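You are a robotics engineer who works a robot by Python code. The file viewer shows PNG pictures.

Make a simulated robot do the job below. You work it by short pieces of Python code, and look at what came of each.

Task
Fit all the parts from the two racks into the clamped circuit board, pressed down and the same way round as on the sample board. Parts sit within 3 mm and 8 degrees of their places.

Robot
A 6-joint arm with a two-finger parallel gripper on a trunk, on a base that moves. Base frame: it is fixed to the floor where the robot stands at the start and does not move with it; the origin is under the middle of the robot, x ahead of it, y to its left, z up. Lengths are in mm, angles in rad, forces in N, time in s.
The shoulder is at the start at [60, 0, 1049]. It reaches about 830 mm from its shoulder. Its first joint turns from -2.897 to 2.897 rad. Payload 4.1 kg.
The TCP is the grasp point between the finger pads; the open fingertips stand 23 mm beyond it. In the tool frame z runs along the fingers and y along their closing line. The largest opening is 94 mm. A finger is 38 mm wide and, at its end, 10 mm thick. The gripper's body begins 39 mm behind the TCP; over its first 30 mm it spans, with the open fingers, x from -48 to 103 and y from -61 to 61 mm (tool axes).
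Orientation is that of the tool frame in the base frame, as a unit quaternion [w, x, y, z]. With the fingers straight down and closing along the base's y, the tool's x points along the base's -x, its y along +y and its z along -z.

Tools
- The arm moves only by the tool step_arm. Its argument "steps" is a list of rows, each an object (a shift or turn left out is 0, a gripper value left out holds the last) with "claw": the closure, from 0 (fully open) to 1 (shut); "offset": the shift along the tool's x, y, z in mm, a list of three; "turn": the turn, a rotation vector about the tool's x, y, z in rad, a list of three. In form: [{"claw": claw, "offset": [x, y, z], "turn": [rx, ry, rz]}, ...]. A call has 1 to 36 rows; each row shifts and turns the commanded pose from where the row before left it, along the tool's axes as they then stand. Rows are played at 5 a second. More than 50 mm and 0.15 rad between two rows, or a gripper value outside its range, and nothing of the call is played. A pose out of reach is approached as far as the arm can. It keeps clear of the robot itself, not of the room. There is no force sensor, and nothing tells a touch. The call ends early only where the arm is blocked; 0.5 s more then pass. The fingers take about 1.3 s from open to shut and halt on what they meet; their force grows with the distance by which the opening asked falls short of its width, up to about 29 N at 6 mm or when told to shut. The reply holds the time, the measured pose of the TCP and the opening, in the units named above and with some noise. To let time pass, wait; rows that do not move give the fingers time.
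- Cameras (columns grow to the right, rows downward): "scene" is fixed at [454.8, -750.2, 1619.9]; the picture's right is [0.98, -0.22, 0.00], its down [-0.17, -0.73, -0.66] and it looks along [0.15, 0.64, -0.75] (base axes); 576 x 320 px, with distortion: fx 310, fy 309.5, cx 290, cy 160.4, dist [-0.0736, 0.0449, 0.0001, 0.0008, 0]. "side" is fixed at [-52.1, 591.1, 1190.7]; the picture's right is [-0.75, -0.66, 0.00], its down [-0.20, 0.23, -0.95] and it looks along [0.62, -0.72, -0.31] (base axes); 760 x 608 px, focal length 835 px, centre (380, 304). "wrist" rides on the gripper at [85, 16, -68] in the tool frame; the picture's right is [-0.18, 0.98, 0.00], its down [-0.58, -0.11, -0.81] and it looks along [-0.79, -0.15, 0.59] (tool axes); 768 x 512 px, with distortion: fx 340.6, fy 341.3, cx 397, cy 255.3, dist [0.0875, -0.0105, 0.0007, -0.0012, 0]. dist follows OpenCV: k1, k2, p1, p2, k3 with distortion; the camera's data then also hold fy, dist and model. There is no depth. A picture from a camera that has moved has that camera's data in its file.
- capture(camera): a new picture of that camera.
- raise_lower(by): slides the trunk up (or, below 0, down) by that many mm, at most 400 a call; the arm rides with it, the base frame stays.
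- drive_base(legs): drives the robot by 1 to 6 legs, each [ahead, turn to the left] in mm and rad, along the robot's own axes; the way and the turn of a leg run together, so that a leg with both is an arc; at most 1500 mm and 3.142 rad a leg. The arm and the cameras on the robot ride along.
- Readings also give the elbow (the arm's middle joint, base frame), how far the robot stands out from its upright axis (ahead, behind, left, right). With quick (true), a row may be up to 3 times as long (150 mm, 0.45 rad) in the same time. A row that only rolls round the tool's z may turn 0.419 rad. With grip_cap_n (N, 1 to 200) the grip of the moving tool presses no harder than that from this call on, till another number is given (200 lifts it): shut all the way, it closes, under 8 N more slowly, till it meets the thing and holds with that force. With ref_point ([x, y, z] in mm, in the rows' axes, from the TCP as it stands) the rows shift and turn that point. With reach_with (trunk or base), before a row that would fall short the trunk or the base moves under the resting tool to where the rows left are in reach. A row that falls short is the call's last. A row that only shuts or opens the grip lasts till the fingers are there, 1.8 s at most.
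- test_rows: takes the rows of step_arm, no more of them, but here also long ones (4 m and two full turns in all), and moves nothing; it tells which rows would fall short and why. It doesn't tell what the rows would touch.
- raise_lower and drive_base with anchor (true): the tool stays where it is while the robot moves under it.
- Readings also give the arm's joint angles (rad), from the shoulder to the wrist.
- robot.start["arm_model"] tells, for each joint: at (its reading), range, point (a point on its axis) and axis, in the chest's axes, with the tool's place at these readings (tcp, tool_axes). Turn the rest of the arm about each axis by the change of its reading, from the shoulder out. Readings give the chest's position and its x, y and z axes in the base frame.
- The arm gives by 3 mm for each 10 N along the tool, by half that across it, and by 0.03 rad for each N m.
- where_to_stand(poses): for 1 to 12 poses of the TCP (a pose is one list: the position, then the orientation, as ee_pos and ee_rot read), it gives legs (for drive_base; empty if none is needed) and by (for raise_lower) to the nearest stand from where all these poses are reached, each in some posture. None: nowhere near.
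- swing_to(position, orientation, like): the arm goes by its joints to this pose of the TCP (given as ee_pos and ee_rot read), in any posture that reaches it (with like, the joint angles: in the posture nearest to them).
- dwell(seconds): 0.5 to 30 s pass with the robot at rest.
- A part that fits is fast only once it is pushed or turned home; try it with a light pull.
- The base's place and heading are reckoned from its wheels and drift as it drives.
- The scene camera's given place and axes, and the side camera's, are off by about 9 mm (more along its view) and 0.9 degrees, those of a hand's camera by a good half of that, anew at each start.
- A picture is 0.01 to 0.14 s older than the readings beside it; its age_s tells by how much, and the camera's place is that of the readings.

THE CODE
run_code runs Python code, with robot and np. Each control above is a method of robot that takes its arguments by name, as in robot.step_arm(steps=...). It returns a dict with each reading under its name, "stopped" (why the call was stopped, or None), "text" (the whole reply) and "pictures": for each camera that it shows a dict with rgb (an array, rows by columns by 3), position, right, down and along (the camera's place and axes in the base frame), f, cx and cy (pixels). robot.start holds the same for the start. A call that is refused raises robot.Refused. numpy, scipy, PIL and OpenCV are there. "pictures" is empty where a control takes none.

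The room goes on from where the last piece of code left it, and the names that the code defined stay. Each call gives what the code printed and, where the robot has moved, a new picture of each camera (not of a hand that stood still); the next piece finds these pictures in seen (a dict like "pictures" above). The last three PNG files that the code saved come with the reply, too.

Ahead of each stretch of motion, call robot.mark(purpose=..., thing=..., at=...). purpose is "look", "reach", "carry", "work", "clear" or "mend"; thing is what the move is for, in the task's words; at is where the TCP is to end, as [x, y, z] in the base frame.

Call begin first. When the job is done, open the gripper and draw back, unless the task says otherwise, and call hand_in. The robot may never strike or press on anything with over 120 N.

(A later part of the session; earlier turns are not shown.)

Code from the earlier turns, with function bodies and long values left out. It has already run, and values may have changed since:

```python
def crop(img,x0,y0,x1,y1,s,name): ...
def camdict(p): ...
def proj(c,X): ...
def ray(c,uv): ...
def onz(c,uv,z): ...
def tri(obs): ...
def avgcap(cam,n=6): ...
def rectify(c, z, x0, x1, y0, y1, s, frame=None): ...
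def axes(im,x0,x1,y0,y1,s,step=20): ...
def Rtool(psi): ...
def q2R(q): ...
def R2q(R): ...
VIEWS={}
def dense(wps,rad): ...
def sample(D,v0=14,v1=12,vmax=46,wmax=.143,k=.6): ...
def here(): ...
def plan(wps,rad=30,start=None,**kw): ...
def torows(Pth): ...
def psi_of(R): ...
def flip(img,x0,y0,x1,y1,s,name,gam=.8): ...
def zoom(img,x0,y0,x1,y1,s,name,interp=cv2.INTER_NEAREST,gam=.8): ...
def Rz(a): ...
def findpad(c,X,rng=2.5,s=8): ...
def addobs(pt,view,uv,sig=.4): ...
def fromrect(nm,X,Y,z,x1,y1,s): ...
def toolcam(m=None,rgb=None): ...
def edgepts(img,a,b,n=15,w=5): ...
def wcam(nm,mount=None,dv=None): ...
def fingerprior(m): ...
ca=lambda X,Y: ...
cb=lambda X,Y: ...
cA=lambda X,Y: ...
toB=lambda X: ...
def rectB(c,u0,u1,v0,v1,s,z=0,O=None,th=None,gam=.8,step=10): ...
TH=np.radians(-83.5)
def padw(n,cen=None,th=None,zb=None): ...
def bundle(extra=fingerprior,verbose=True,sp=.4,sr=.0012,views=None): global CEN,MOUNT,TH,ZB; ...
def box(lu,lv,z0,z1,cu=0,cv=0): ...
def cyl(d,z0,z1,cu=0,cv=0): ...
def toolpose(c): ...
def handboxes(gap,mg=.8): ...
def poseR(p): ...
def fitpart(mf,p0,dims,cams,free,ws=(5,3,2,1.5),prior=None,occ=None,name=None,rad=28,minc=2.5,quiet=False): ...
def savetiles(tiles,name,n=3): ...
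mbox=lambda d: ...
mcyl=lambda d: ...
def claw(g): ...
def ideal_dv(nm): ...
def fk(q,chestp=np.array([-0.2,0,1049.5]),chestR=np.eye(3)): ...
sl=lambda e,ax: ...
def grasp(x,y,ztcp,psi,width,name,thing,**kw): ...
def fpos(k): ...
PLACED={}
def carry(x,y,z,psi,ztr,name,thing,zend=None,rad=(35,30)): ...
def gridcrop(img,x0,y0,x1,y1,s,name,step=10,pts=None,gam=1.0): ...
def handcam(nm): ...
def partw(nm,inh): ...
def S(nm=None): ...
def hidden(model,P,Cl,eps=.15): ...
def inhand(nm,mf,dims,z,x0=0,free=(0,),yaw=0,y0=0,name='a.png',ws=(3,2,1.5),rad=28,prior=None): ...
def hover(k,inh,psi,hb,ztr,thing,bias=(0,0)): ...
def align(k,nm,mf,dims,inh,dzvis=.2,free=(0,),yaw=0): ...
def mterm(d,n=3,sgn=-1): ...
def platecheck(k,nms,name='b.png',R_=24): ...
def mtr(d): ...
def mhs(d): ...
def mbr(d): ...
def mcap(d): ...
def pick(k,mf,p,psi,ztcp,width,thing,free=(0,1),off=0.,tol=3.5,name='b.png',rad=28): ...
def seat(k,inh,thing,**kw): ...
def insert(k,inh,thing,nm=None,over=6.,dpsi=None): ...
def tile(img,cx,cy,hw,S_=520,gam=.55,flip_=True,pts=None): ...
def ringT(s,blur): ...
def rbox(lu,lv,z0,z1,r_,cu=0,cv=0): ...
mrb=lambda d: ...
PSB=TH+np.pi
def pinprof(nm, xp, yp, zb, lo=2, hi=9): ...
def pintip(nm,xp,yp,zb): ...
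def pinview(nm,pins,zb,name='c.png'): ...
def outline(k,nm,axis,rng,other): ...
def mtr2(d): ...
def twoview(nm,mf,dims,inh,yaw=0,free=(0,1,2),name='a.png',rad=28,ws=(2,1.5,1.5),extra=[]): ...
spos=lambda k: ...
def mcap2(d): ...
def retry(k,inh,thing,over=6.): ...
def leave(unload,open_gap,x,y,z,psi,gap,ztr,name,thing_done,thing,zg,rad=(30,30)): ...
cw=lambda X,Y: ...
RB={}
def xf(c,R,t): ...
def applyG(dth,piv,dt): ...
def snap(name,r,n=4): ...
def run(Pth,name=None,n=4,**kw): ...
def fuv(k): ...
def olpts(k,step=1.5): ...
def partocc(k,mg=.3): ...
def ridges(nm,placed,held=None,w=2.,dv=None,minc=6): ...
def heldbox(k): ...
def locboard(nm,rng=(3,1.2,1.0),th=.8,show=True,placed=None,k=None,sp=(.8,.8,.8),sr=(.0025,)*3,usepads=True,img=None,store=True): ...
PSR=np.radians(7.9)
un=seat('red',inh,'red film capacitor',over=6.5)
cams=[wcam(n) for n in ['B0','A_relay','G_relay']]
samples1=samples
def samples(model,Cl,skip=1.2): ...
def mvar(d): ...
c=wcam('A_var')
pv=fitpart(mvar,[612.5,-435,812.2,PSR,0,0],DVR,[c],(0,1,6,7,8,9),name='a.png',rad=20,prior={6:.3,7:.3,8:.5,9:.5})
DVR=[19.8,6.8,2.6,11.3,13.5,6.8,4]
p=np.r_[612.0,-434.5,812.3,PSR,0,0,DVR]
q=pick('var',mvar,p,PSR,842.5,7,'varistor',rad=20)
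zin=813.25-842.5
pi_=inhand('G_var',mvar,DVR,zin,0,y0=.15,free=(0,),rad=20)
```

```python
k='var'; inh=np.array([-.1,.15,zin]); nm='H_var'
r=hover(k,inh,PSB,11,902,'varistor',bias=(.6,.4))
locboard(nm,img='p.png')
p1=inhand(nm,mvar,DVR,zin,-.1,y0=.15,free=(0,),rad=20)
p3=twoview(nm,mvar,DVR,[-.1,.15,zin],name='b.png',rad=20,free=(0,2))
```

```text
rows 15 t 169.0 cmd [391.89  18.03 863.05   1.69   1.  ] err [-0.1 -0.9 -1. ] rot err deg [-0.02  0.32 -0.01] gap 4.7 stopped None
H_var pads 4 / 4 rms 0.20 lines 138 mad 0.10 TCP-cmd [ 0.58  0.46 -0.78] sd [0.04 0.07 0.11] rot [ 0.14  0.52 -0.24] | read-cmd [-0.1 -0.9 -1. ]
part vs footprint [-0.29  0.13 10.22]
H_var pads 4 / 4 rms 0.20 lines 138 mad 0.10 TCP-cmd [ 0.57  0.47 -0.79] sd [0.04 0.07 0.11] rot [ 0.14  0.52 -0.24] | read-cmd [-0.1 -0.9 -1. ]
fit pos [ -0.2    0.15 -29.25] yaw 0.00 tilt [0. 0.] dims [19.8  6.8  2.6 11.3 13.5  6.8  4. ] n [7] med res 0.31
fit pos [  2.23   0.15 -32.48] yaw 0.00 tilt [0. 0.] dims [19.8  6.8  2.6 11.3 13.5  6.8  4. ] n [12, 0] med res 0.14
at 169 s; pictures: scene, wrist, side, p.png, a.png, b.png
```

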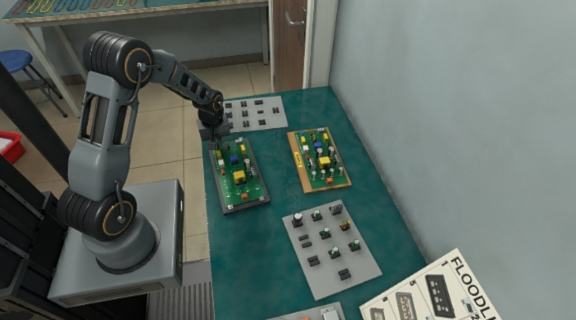

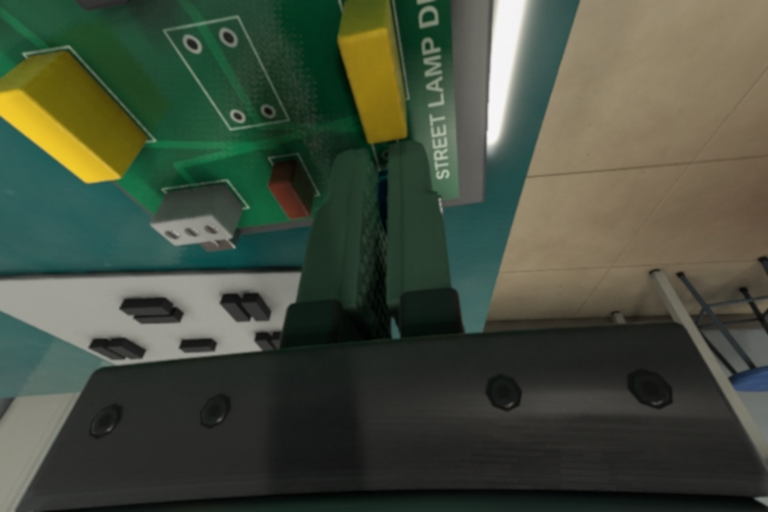

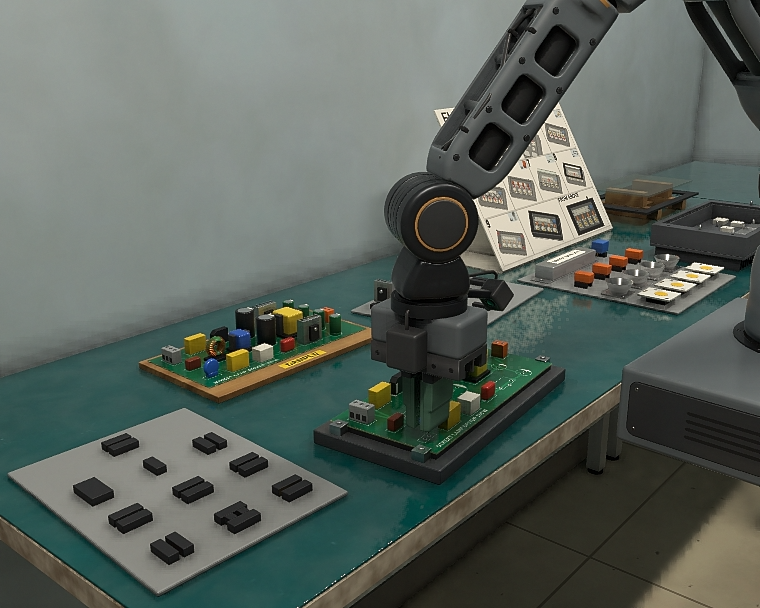

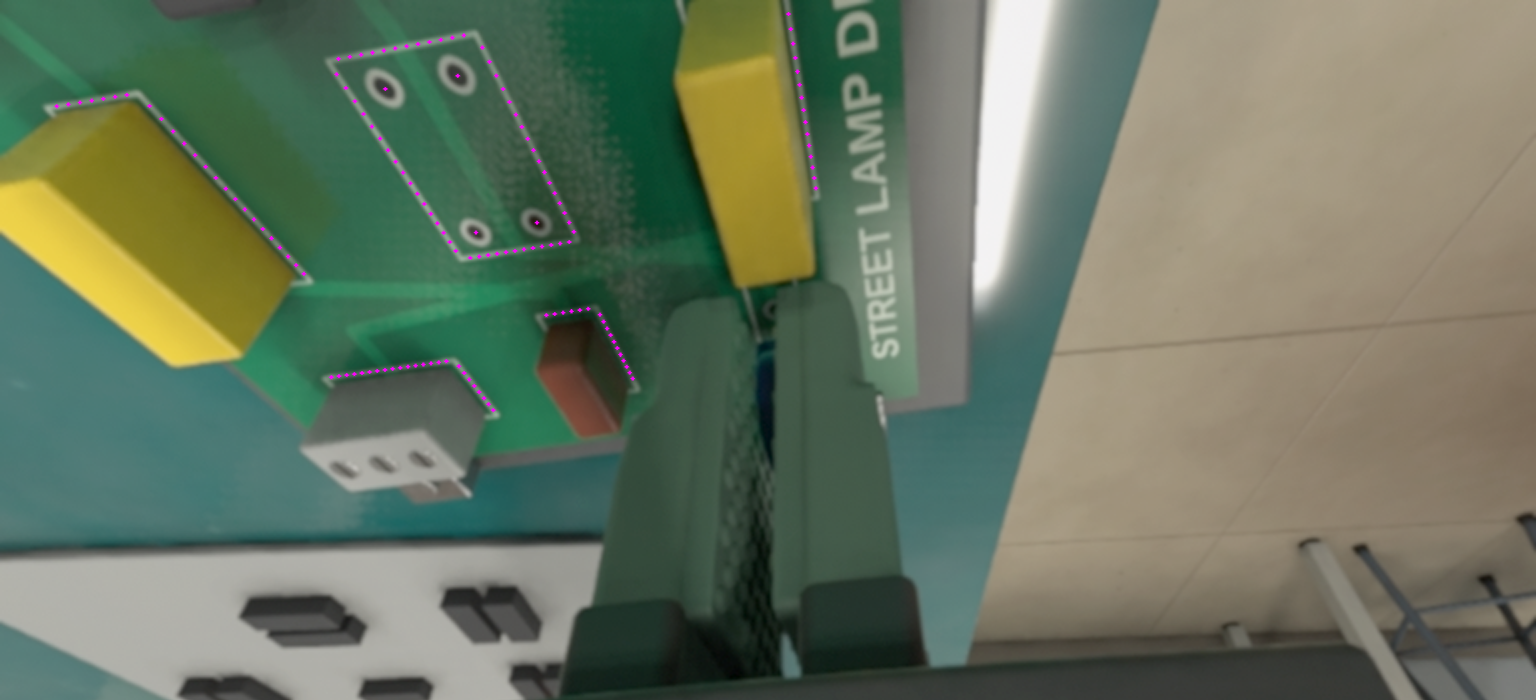

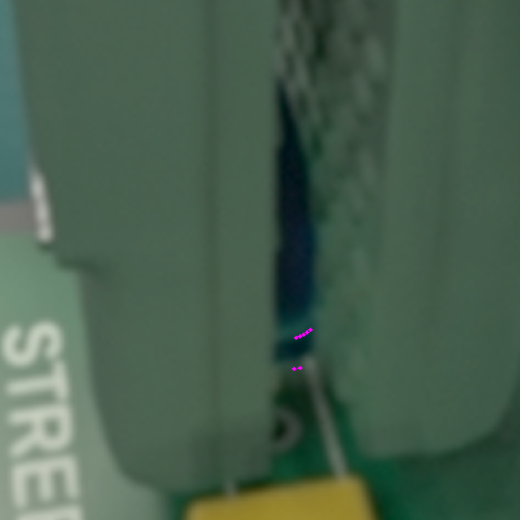

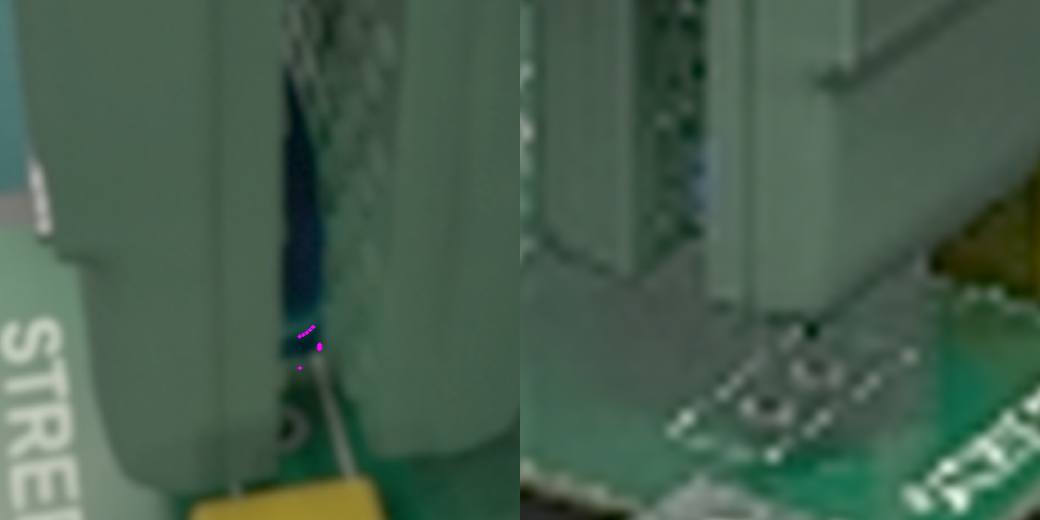

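```python
VIEWS['H_var']['rgb']=avgcap('wrist',16)[0]['rgb']
T_=[]
for n in ['G_var','H_var']:
    hc=handcam(n); x0=-.15
    pts=proj(hc,np.array([[x0-3.75,.15,zin-6.3],[x0-3.75,-.6,zin-5],[x0-6.75+.25,-2,zin+.25],[x0-6.75+.25,-1,zin+.25],[x0-6.75+.25,0,zin+.25]]))
    im=np.clip(hc['rgb'].astype(float)*2.2,0,255)
    T_.append(tile(im,*pts[3],18,pts=pts,gam=.8))
c=wcam('A_var'); pts=proj(c,np.array([[-3.75,0,-6.3],[-3.75,-.75,-5],[-6.5,-2,.25],[-6.5,-1,.25],[-6.5,0,.25]])@Rz(PSR).T+q[:3])
T_.append(tile(np.clip(c['rgb'].astype(float)*1.6,0,255),*pts[3],14,pts=pts,gam=.8))
savetiles(T_,'a.png')
```

```text
at 169 s; pictures: a.png
```

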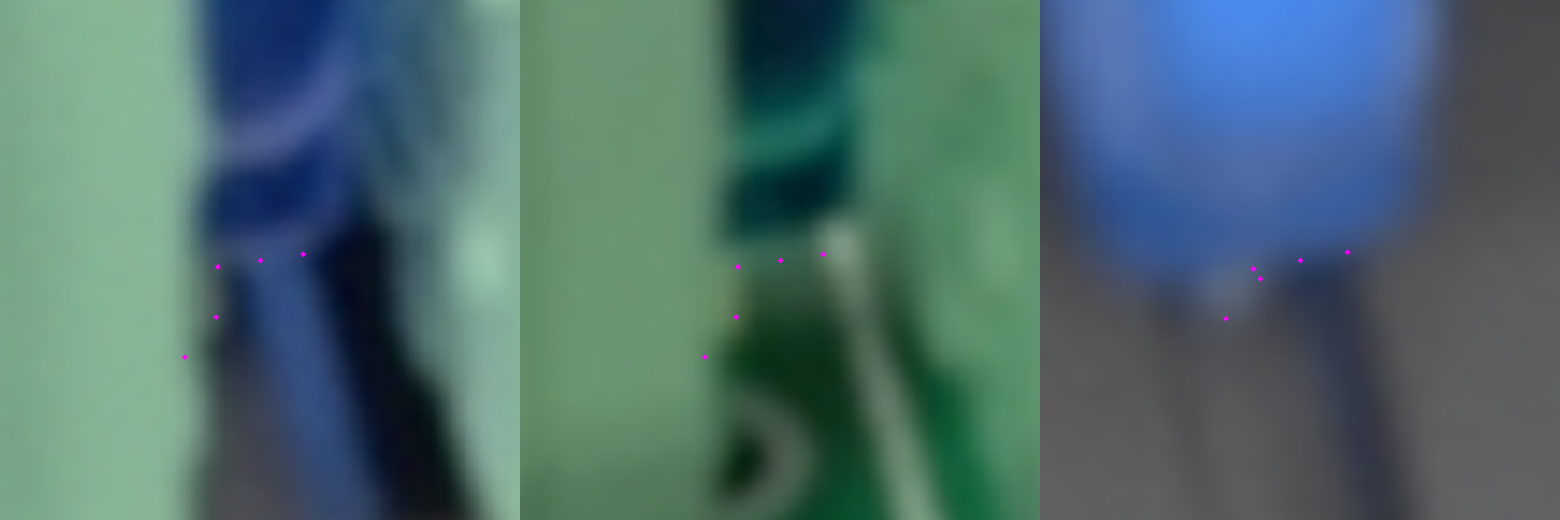

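```python
inh=np.array([-.05,.15,zin]); locboard('H_var')
un=seat('var',inh,'varistor',over=6.5); print(un)
T_=[]
for n in ['H_var','D_var','P_var']:
    hc=handcam(n); pts=proj(hc,np.array([[x0-3.75,.15,zin-6.3],[x0-3.75,-.6,zin-5],[x0-6.75+.25,-2,zin+.25],[x0-6.75+.25,-1,zin+.25],[x0-6.75+.25,0,zin+.25]]))
    T_.append(tile(np.clip(hc['rgb'].astype(float)*2.2,0,255),*pts[3],25,pts=pts,gam=.8))
savetiles(T_,'a.png')
```

```text
H_var pads 4 / 4 rms 0.20 lines 138 mad 0.11 TCP-cmd [ 0.58  0.47 -0.79] sd [0.04 0.07 0.11] rot [ 0.14  0.52 -0.24] | read-cmd [-0.1 -0.9 -1. ]
rows 4 t 169.9 cmd [392.18  17.83 854.34   1.69   1.  ] err [ 0.5 -0.4  4.8] rot err deg [0.07 0.25 0.32] gap 4.7 stopped None
D_var pads 4 / 4 rms 0.21 lines 137 mad 0.11 TCP-cmd [1.55 0.51 4.28] sd [0.04 0.06 0.1 ] rot [0.16 0.42 0.06] | read-cmd [ 0.5 -0.4  4.8]
 pins in? [1.02 0.04 6.57]
NOT IN
Traceback (most recent call last):
  File "code99", line 3, in <module>
    un=seat('var',inh,'varistor',over=6.5); print(un)
  File "code43", line 5, in seat
    assert e is not None and -0.9<e[2]<0.9 and np.hypot(*e[:2])<1.2, e
           ^^^^^^^^^^^^^^^^^^^^^^^^^^^^^^^^^^^^^^^^^^^^^^^^^^^^^^^^
AssertionError: None
at 170 s; pictures: scene, wrist, side, p.png
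```

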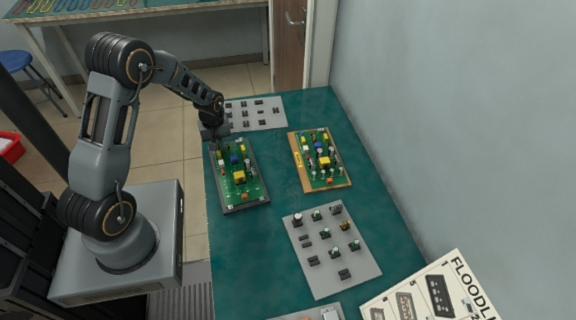

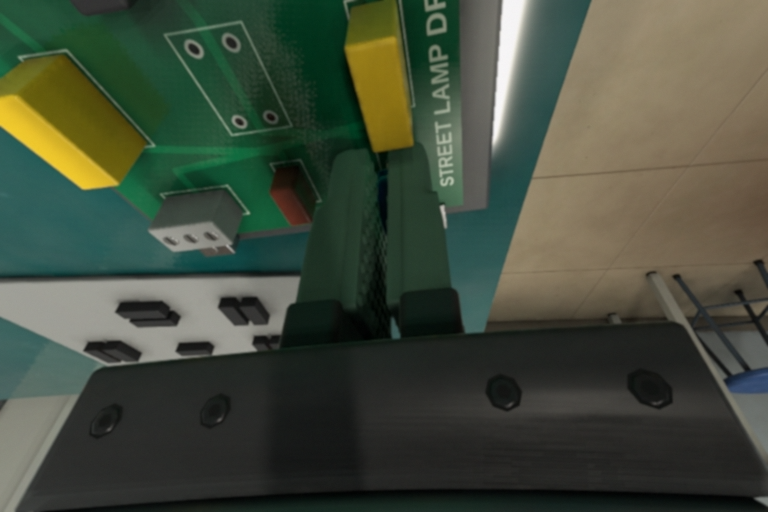

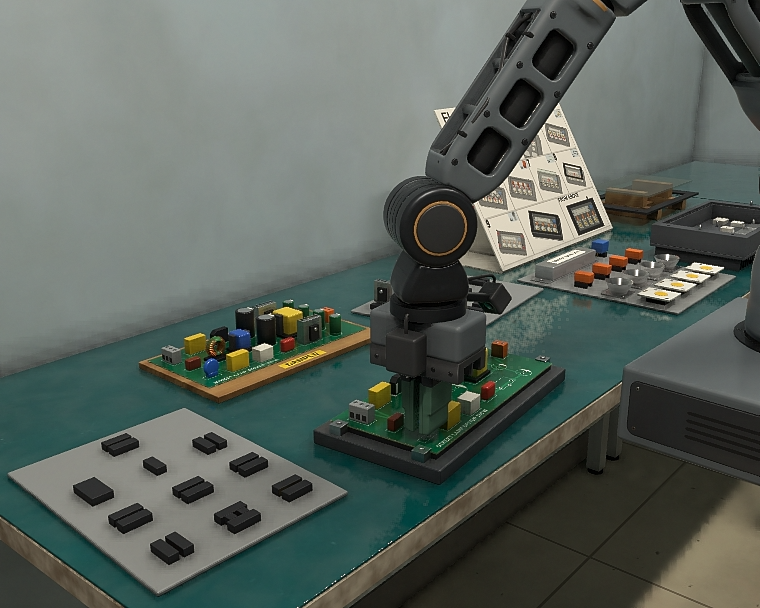

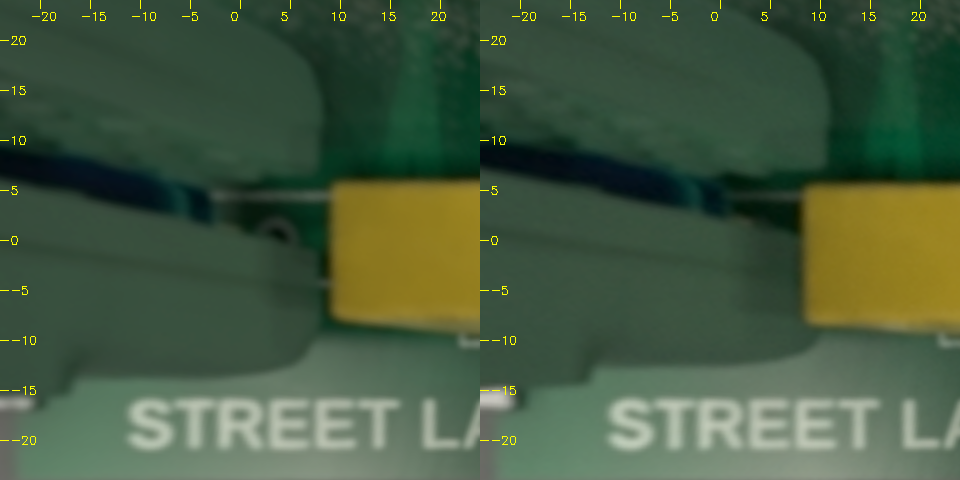

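```python
VIEWS['D_var']['rgb']=avgcap('wrist',16)[0]['rgb']
T_=[]
for n in ['H_var','D_var']:
    hc=handcam(n); pts=proj(hc,np.array([[x0-3.75,.15,zin-6.3],[x0-3.75,-.6,zin-5],[x0-6.75+.25,-2,zin+.25],[x0-6.75+.25,-1,zin+.25],[x0-6.75+.25,0,zin+.25]]))
    T_.append(tile(np.clip(hc['rgb'].astype(float)*2.2,0,255),*pts[3],25,pts=pts,gam=.8))
sc=dict(S(),rgb=avgcap('side',10)[0]['rgb']); f=fpos('var'); Ub=Rz(TH)[:,0]
T_.append(tile(sc['rgb'],*proj(sc,f+[0,0,5]),25,flip_=False,gam=.7,pts=proj(sc,np.array([f+3.75*Ub,f-3.75*Ub]))))
savetiles(T_,'a.png')
for n in ['H_relay','D_relay','P_relay','H_red','D_red','H_var','D_var']: print(n,VIEWS[n]['q'])
```

```text
H_relay [-0.848, 0.433, 0.0, 2.176, 0.005, 0.538, -0.867]
D_relay [-0.841, 0.478, 0.0, 2.166, 0.003, 0.508, -0.867]
P_relay [-0.841, 0.489, 0.0, 2.164, 0.003, 0.496, -0.867]
H_red [-0.759, 0.401, 0.0, 2.267, -0.009, 0.476, -0.937]
D_red [-0.757, 0.422, 0.0, 2.264, -0.005, 0.459, -0.948]
H_var [-0.97, 0.567, 0.0, 1.958, 0.005, 0.62, -0.738]
D_var [-0.969, 0.578, 0.0, 1.955, 0.005, 0.611, -0.75]
at 170 s; pictures: a.png
```

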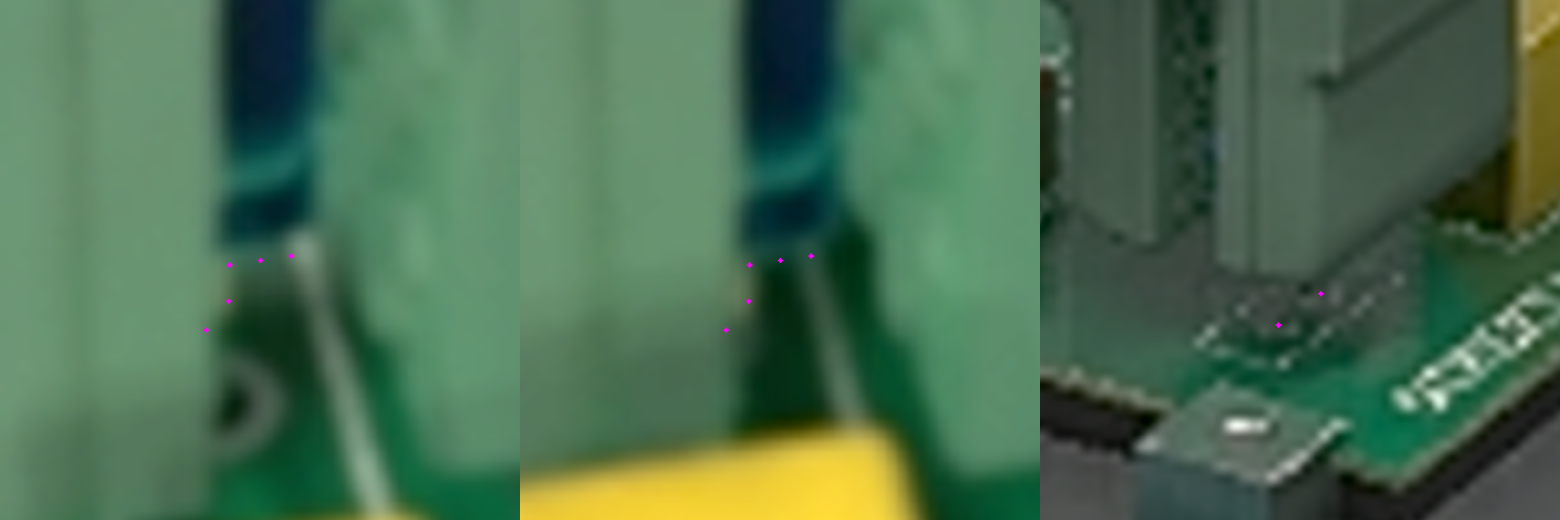

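```python
e=retry('var',inh,'varistor',over=6.5); print(e)
T_=[]
for n in ['H_var','D_var']+(['P_var'] if e is not None else []):
    hc=handcam(n); pts=proj(hc,np.array([[x0-3.75,.15,zin-6.3],[x0-3.75,-.6,zin-5],[x0-6.75+.25,-2,zin+.25],[x0-6.75+.25,-1,zin+.25],[x0-6.75+.25,0,zin+.25]]))
    T_.append(tile(np.clip(hc['rgb'].astype(float)*2.2,0,255),*pts[3],25,pts=pts,gam=.8))
savetiles(T_,'a.png')
```

```text
rows 5 t 171.2 cmd [391.16  17.79 854.34   1.69   1.  ] err [ 0.  -0.5 -0.1] rot err deg [-0.09  0.24  0.06] gap 4.7 stopped None
D_var pads 4 / 4 rms 0.21 lines 141 mad 0.10 TCP-cmd [ 1.36  0.05 -0.6 ] sd [0.03 0.05 0.09] rot [ 0.02  0.46 -0.13] | read-cmd [ 0.  -0.5 -0.1]
 pins in? [-0.22 -0.53  1.69]
rows 3 t 172.0 cmd [391.16  17.79 846.34   1.69   1.  ] err [ 0.6 -0.9  7.5] rot err deg [-0.09  0.24  0.06] gap 4.7 stopped None
P_var pads 4 / 4 rms 0.21 lines 141 mad 0.12 TCP-cmd [ 1.42 -0.09  6.61] sd [0.03 0.05 0.09] rot [ 0.03  0.45 -0.13] | read-cmd [ 0.6 -0.9  7.5]
 pressed [-0.15 -0.66  0.9 ]
[-0.1518734  -0.65788307  0.89941278]
at 172 s; pictures: scene, wrist, side, p.png, a.png
```

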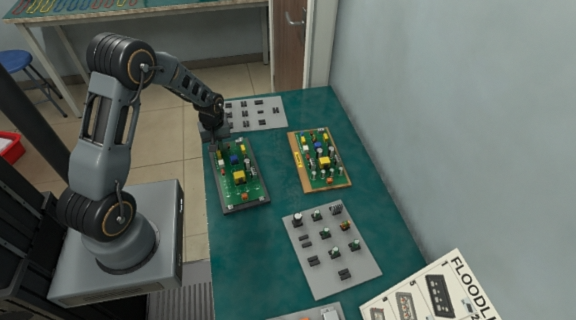

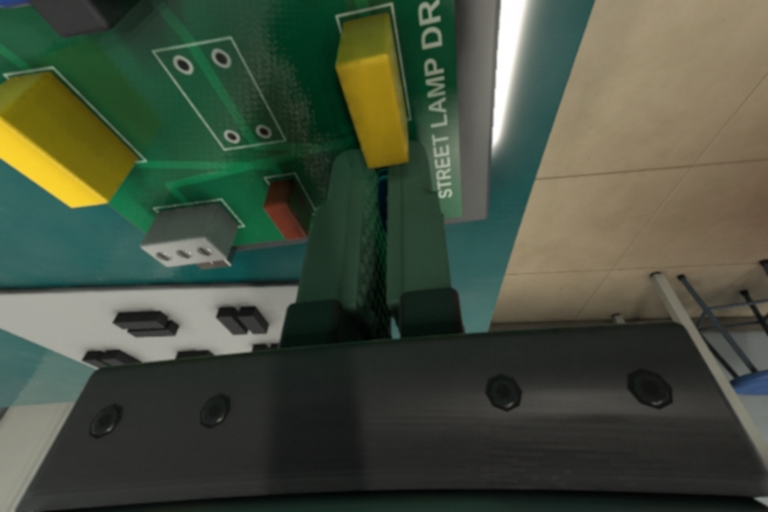

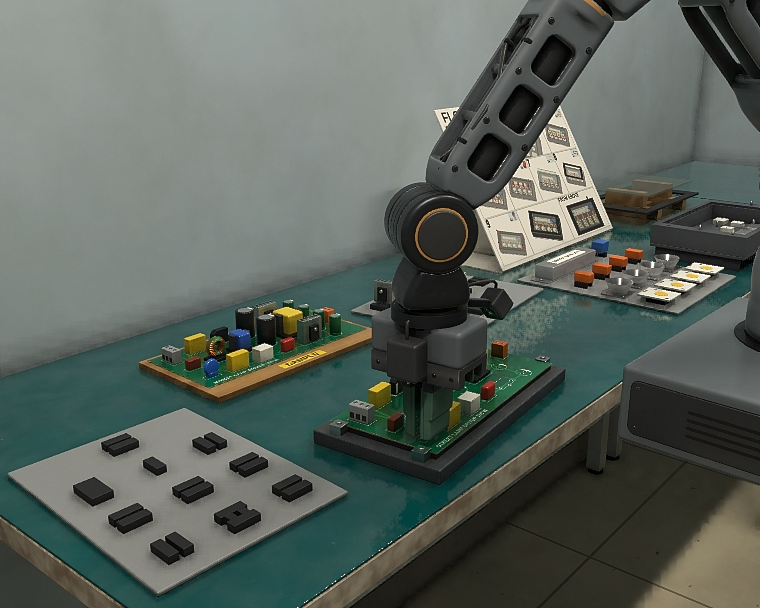

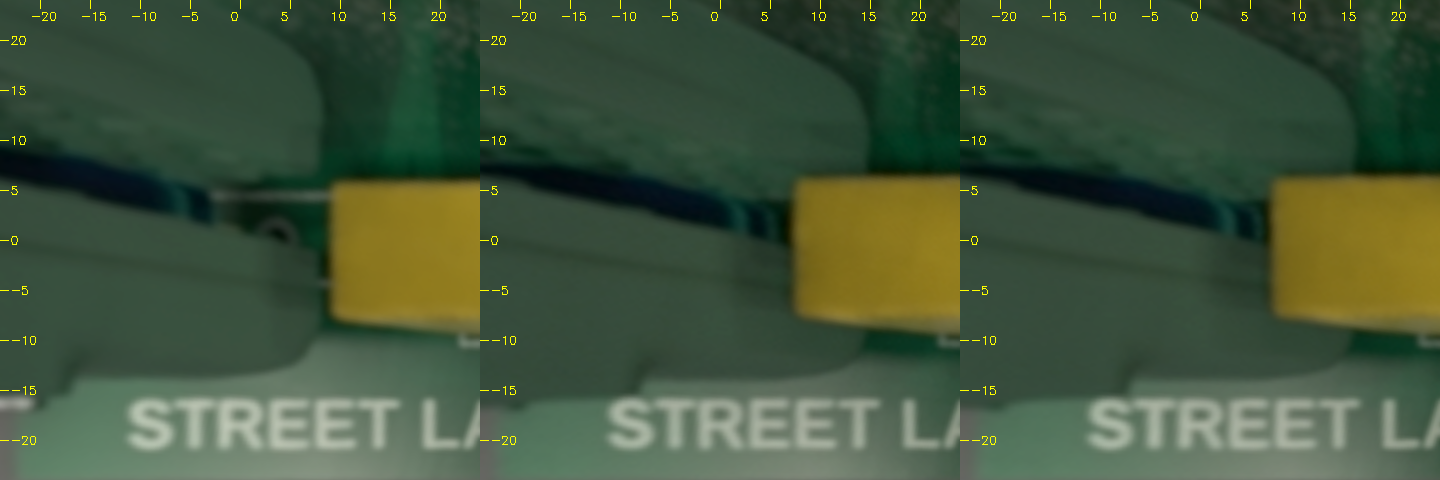

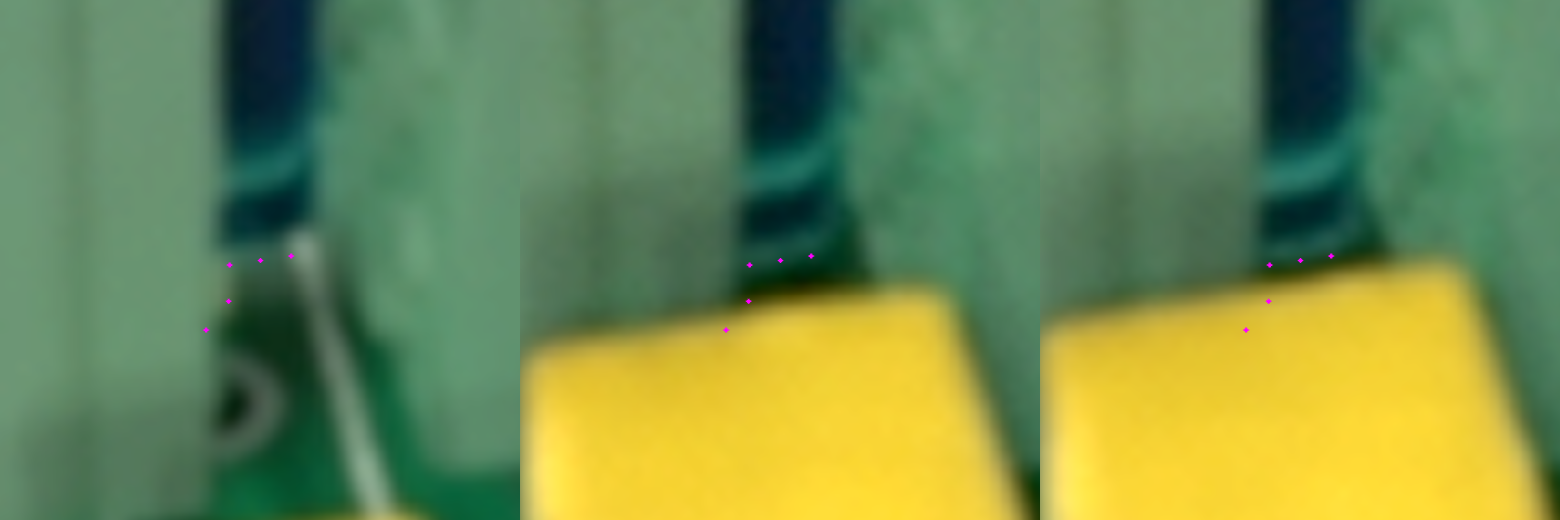

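```python
PLACED['var']=1; un=6.5+e[2]
T_=[]
for c in [wcam(n) for n in ['A_relay','A_red','G_red','A_var']]+[S('G_red'),S('B0')]:
    X=RB['toroid']-[0,0,14]; u=proj(c,X); T_.append(tile(c['rgb'],*u,28*c['fx']/((X-c['C'])@c['R'][2]),flip_='gap' in c,gam=.7))
savetiles(T_,'b.png',n=3)
sc=dict(S(),rgb=avgcap('side',10)[0]['rgb'])
savetiles([tile(sc['rgb'],*proj(sc,f+[0,0,5]),40,flip_=False,gam=.7),tile(sc['rgb'],218,348,25,flip_=False,gam=.7)],'a.png')
```

```text
at 172 s; pictures: b.png, a.png
```

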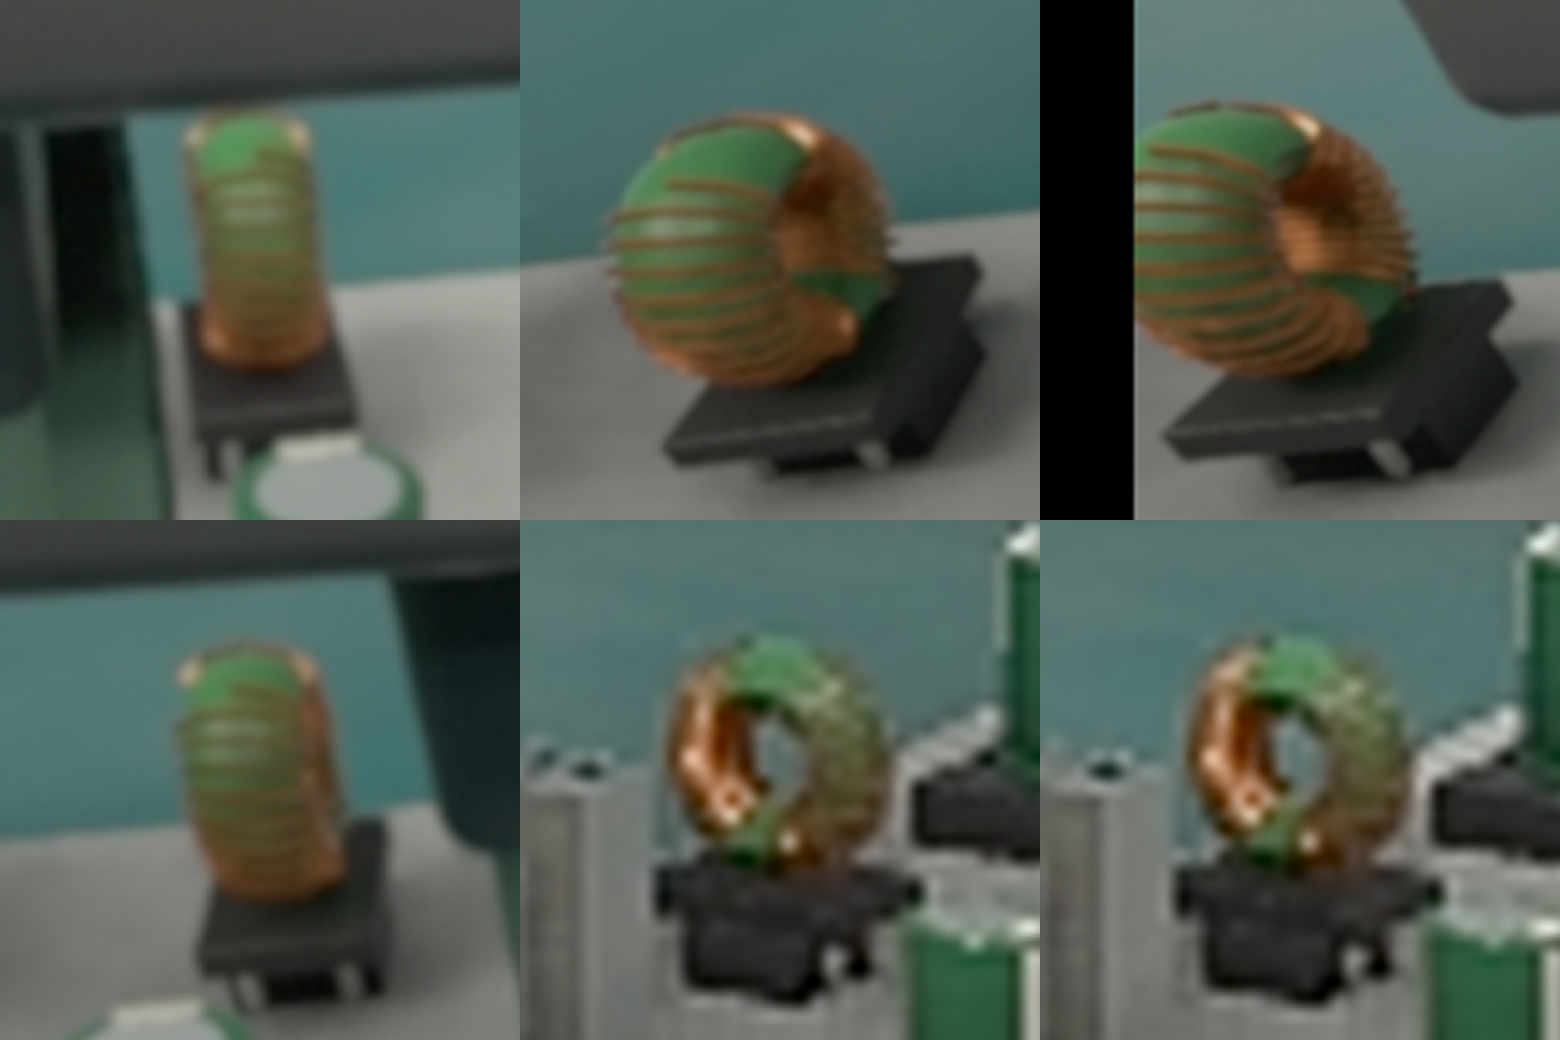

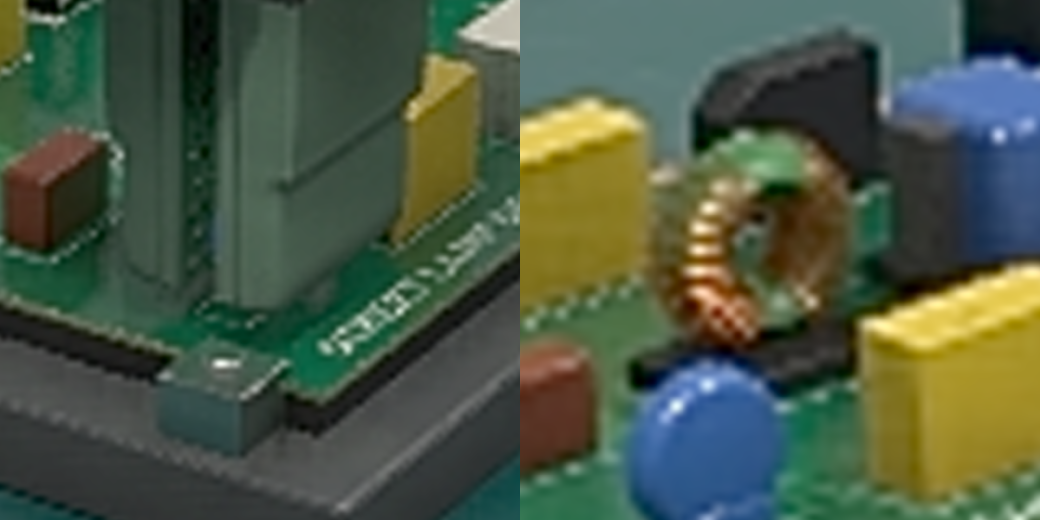

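```python
def mtor(d): # base u,v,h ; ring dia, thickness, edge radius, centre height
    return [box(d[0],d[1],0,d[2]),('d',d[3]/2,d[4],d[5],d[6],6.),('o',)+box(d[3]*.75,d[4]*.95,d[6]-d[3]*.36,d[6]+d[3]*.36)[1:],('o',)+box(d[3]*.97,d[4]*.7,d[6]-d[3]*.2,d[6]+d[3]*.2)[1:],('o',)+box(d[3]*.4,d[4]*.7,d[2],d[6]+d[3]*.48)[1:]]
DT=[26,18,3,25,14,4.5,15.5]
pt_=fitpart(mtor,[727.4,-356.5,812.2,PSR,0,0],DT,[wcam(n) for n in ['A_red','A_var','A_relay']],(0,1,8,9,10,12),name=None)
r=leave(un,20,pt_[0]-.6,pt_[1],882,PSR,28,902,'A_toroid','varistor','ring choke',843)
c=wcam('A_toroid'); print(np.round(toolpose(c)[1],2))
pt2=fitpart(mtor,pt_[:6],pt_[6:],[c],(0,1,2,3,8,9,10,12),name='a.png',rad=26)
```

```text
fit pos [ 726.73 -356.37  812.2 ] yaw 7.90 tilt [0. 0.] dims [26.   18.    2.9  24.51 13.53  4.5  14.98] n [51, 37, 52] med res 0.31
rows 2 t 172.9 cmd [391.16  17.79 853.74   1.69   0.79] err [1.8 1.  0.4] rot err deg [-0.09  0.24  0.06] gap 19.7 stopped None
rows 14 t 176.2 cmd [ 726.13 -356.37  882.      0.14    0.7 ] err [ 2.6  0.2 -0.5] rot err deg [-0.01  0.11  0.04] gap 27.9 stopped None
[ 727.61 -357.31  881.8 ]
fit pos [ 726.86 -356.32  810.84] yaw 7.80 tilt [0. 0.] dims [26.   18.    3.03 25.4  13.3   4.5  15.86] n [65] med res 0.21
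at 176 s; pictures: scene, wrist, side, a.png
```

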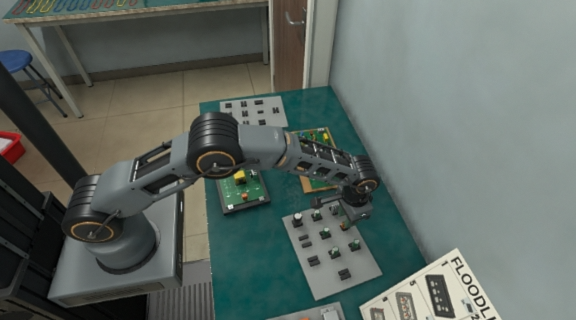

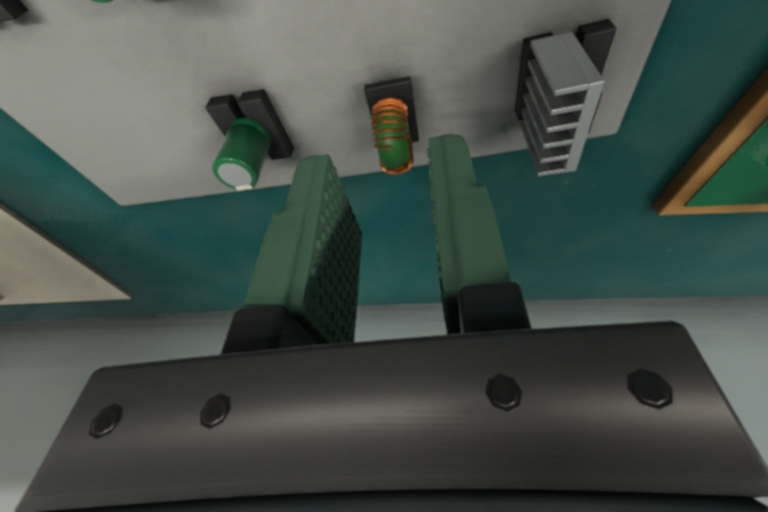

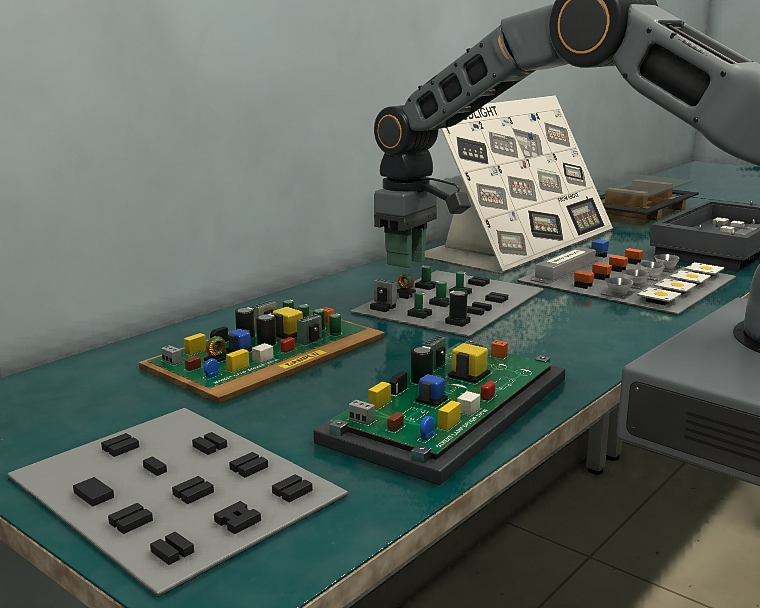

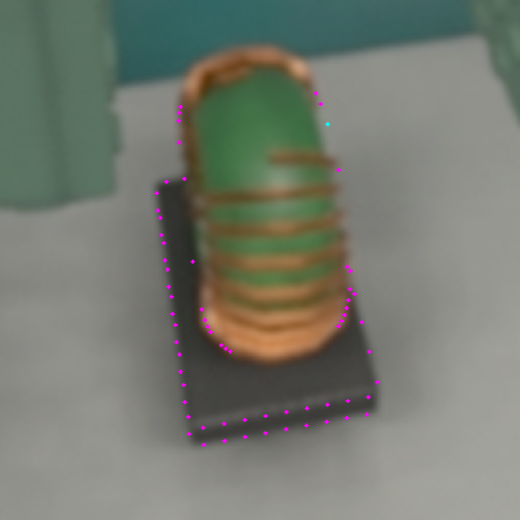

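```python
DT=[26,18,3,25,13.4,4.5,15.3]
p=np.r_[726,-356.4,812.0,np.radians(7.8),0,0,DT]
q=pick('toroid',mtor,p,np.radians(7.8),843.5,13.5,'ring choke',rad=26)
zin=813.0-843.5
pi_=inhand('G_toroid',mtor,DT,zin,0,y0=.15,free=(0,1),rad=26)
pinview('G_toroid',[(pi_[0]-10,5+pi_[1]),(pi_[0]-10,-5+pi_[1])],zin)
```

```text
fit pos [ 725.94 -356.35  812.7 ] yaw 7.80 tilt [0. 0.] dims [26.  18.   3.  25.  13.4  4.5 15.3] n [63] med res 0.26
part - TCP [-1.67  0.96]
rows 5 t 178.0 cmd [ 724.47 -355.41  843.5     0.14    0.95] err [ 2.1 -0.1 -1. ] rot err deg [-0.01  0.11  0.27] gap 12.0 stopped None
fit pos [  0.54  -0.44 -30.5 ] yaw 0.00 tilt [0. 0.] dims [26.  18.   3.  25.  13.4  4.5 15.3] n [20] med res 0.23
at 178 s; pictures: scene, wrist, side, b.png, a.png, c.png
```

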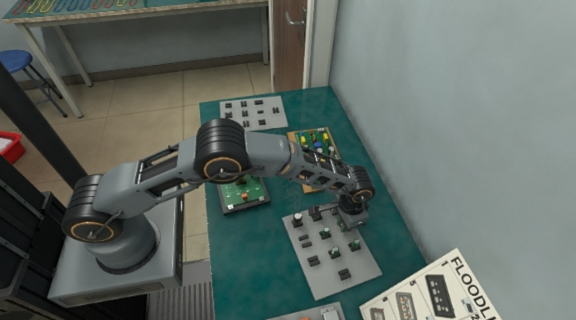

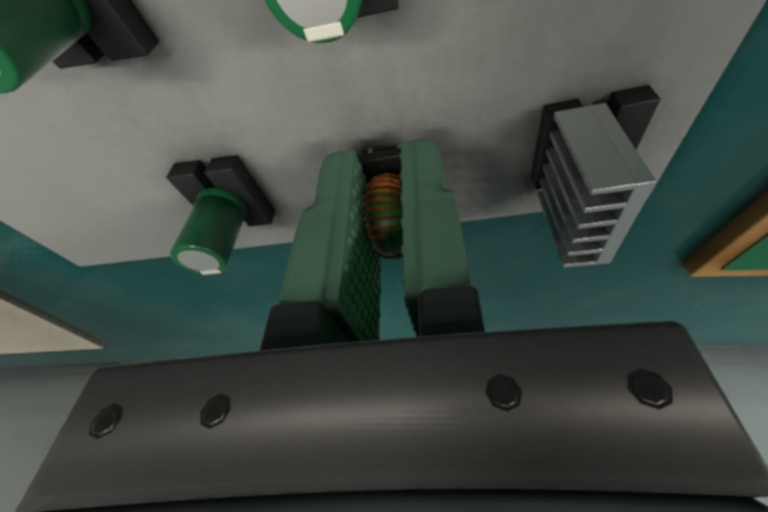

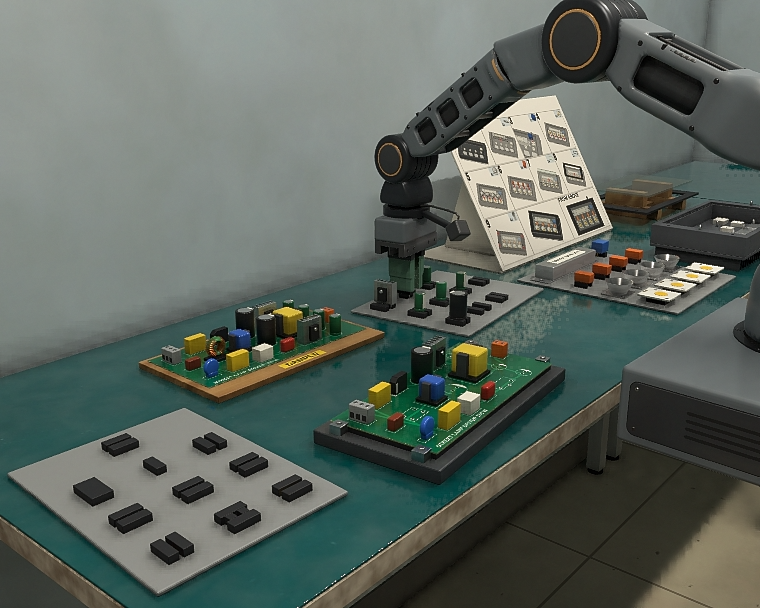

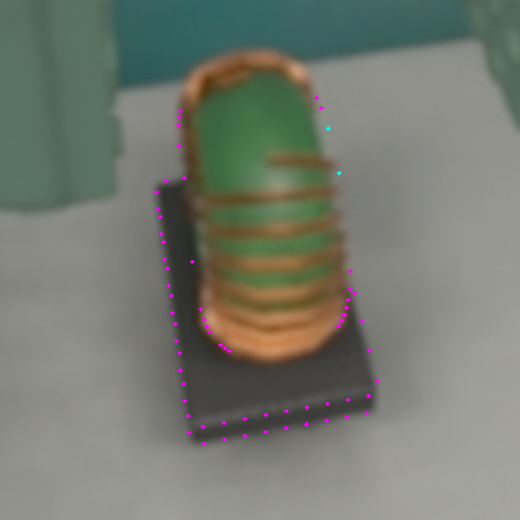

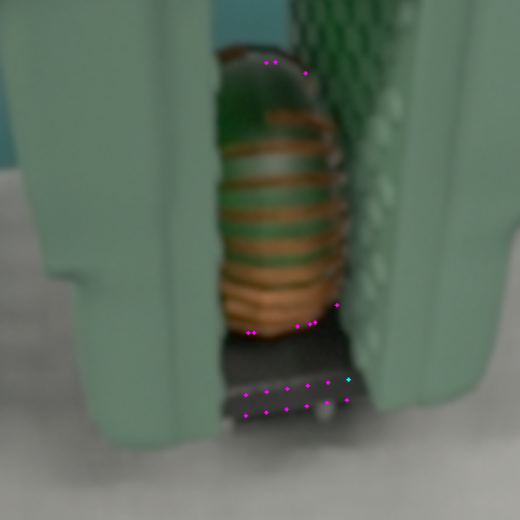

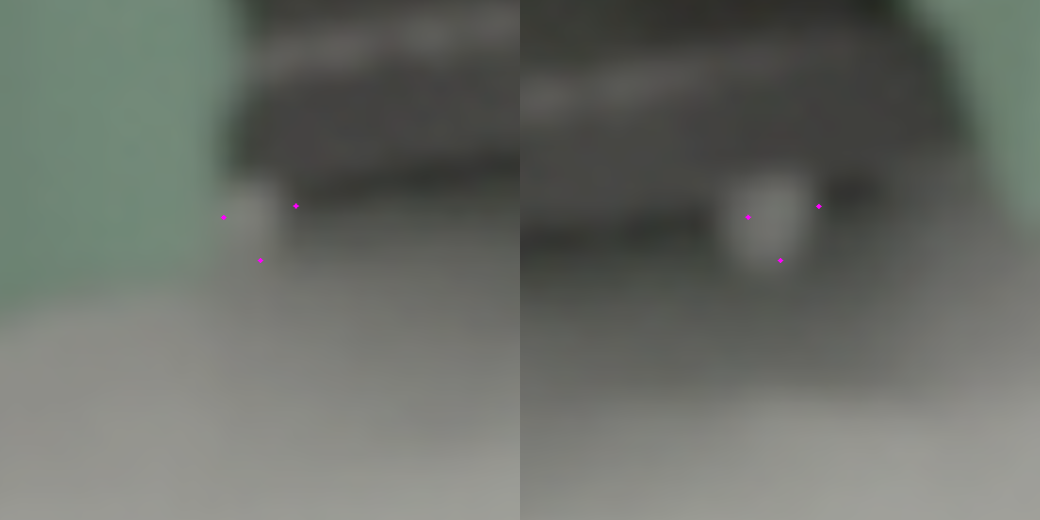

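```python
k='toroid'; inh=np.array([.15,0.,zin]); nm='H_toroid'
r=hover(k,inh,TH,11,904,'ring choke',bias=(.8,.3))
locboard(nm,img='p.png')
mb3=lambda d:[box(d[0],d[1],0,d[2])]+mtor(DT)[2:]
p3=twoview(nm,mb3,[26,18,3],[.15,0,zin],name='b.png',rad=24,free=(0,1,2))
pinview(nm,[(p3[0]-10,5+p3[1]),(p3[0]-10,-5+p3[1])],p3[2])
```

```text
rows 16 t 181.7 cmd [433.52 -13.16 864.3   -1.45   0.95] err [-0.6  0.8 -0.3] rot err deg [-0.16 -0.01 -0.17] gap 12.0 stopped None
H_toroid pads 0 / 0 rms 0.00 lines 19 mad 0.12 TCP-cmd [-2.54 -0.31 -0.72] sd [0.29 0.1  0.2 ] rot [-0.17 -0.05 -0.3 ] | read-cmd [-0.6  0.8 -0.3]
part vs footprint [-3.31 -0.7  10.28]
H_toroid pads 0 / 0 rms 0.00 lines 20 mad 0.14 TCP-cmd [-2.68 -0.18 -0.74] sd [0.3  0.1  0.26] rot [-0.48 -0.07 -0.3 ] | read-cmd [-0.6  0.8 -0.3]
fit pos [  0.52   0.43 -30.23] yaw 0.00 tilt [0. 0.] dims [26. 18.  3.] n [13, 22] med res 0.13
at 182 s; pictures: scene, wrist, side, p.png, b.png, c.png
```

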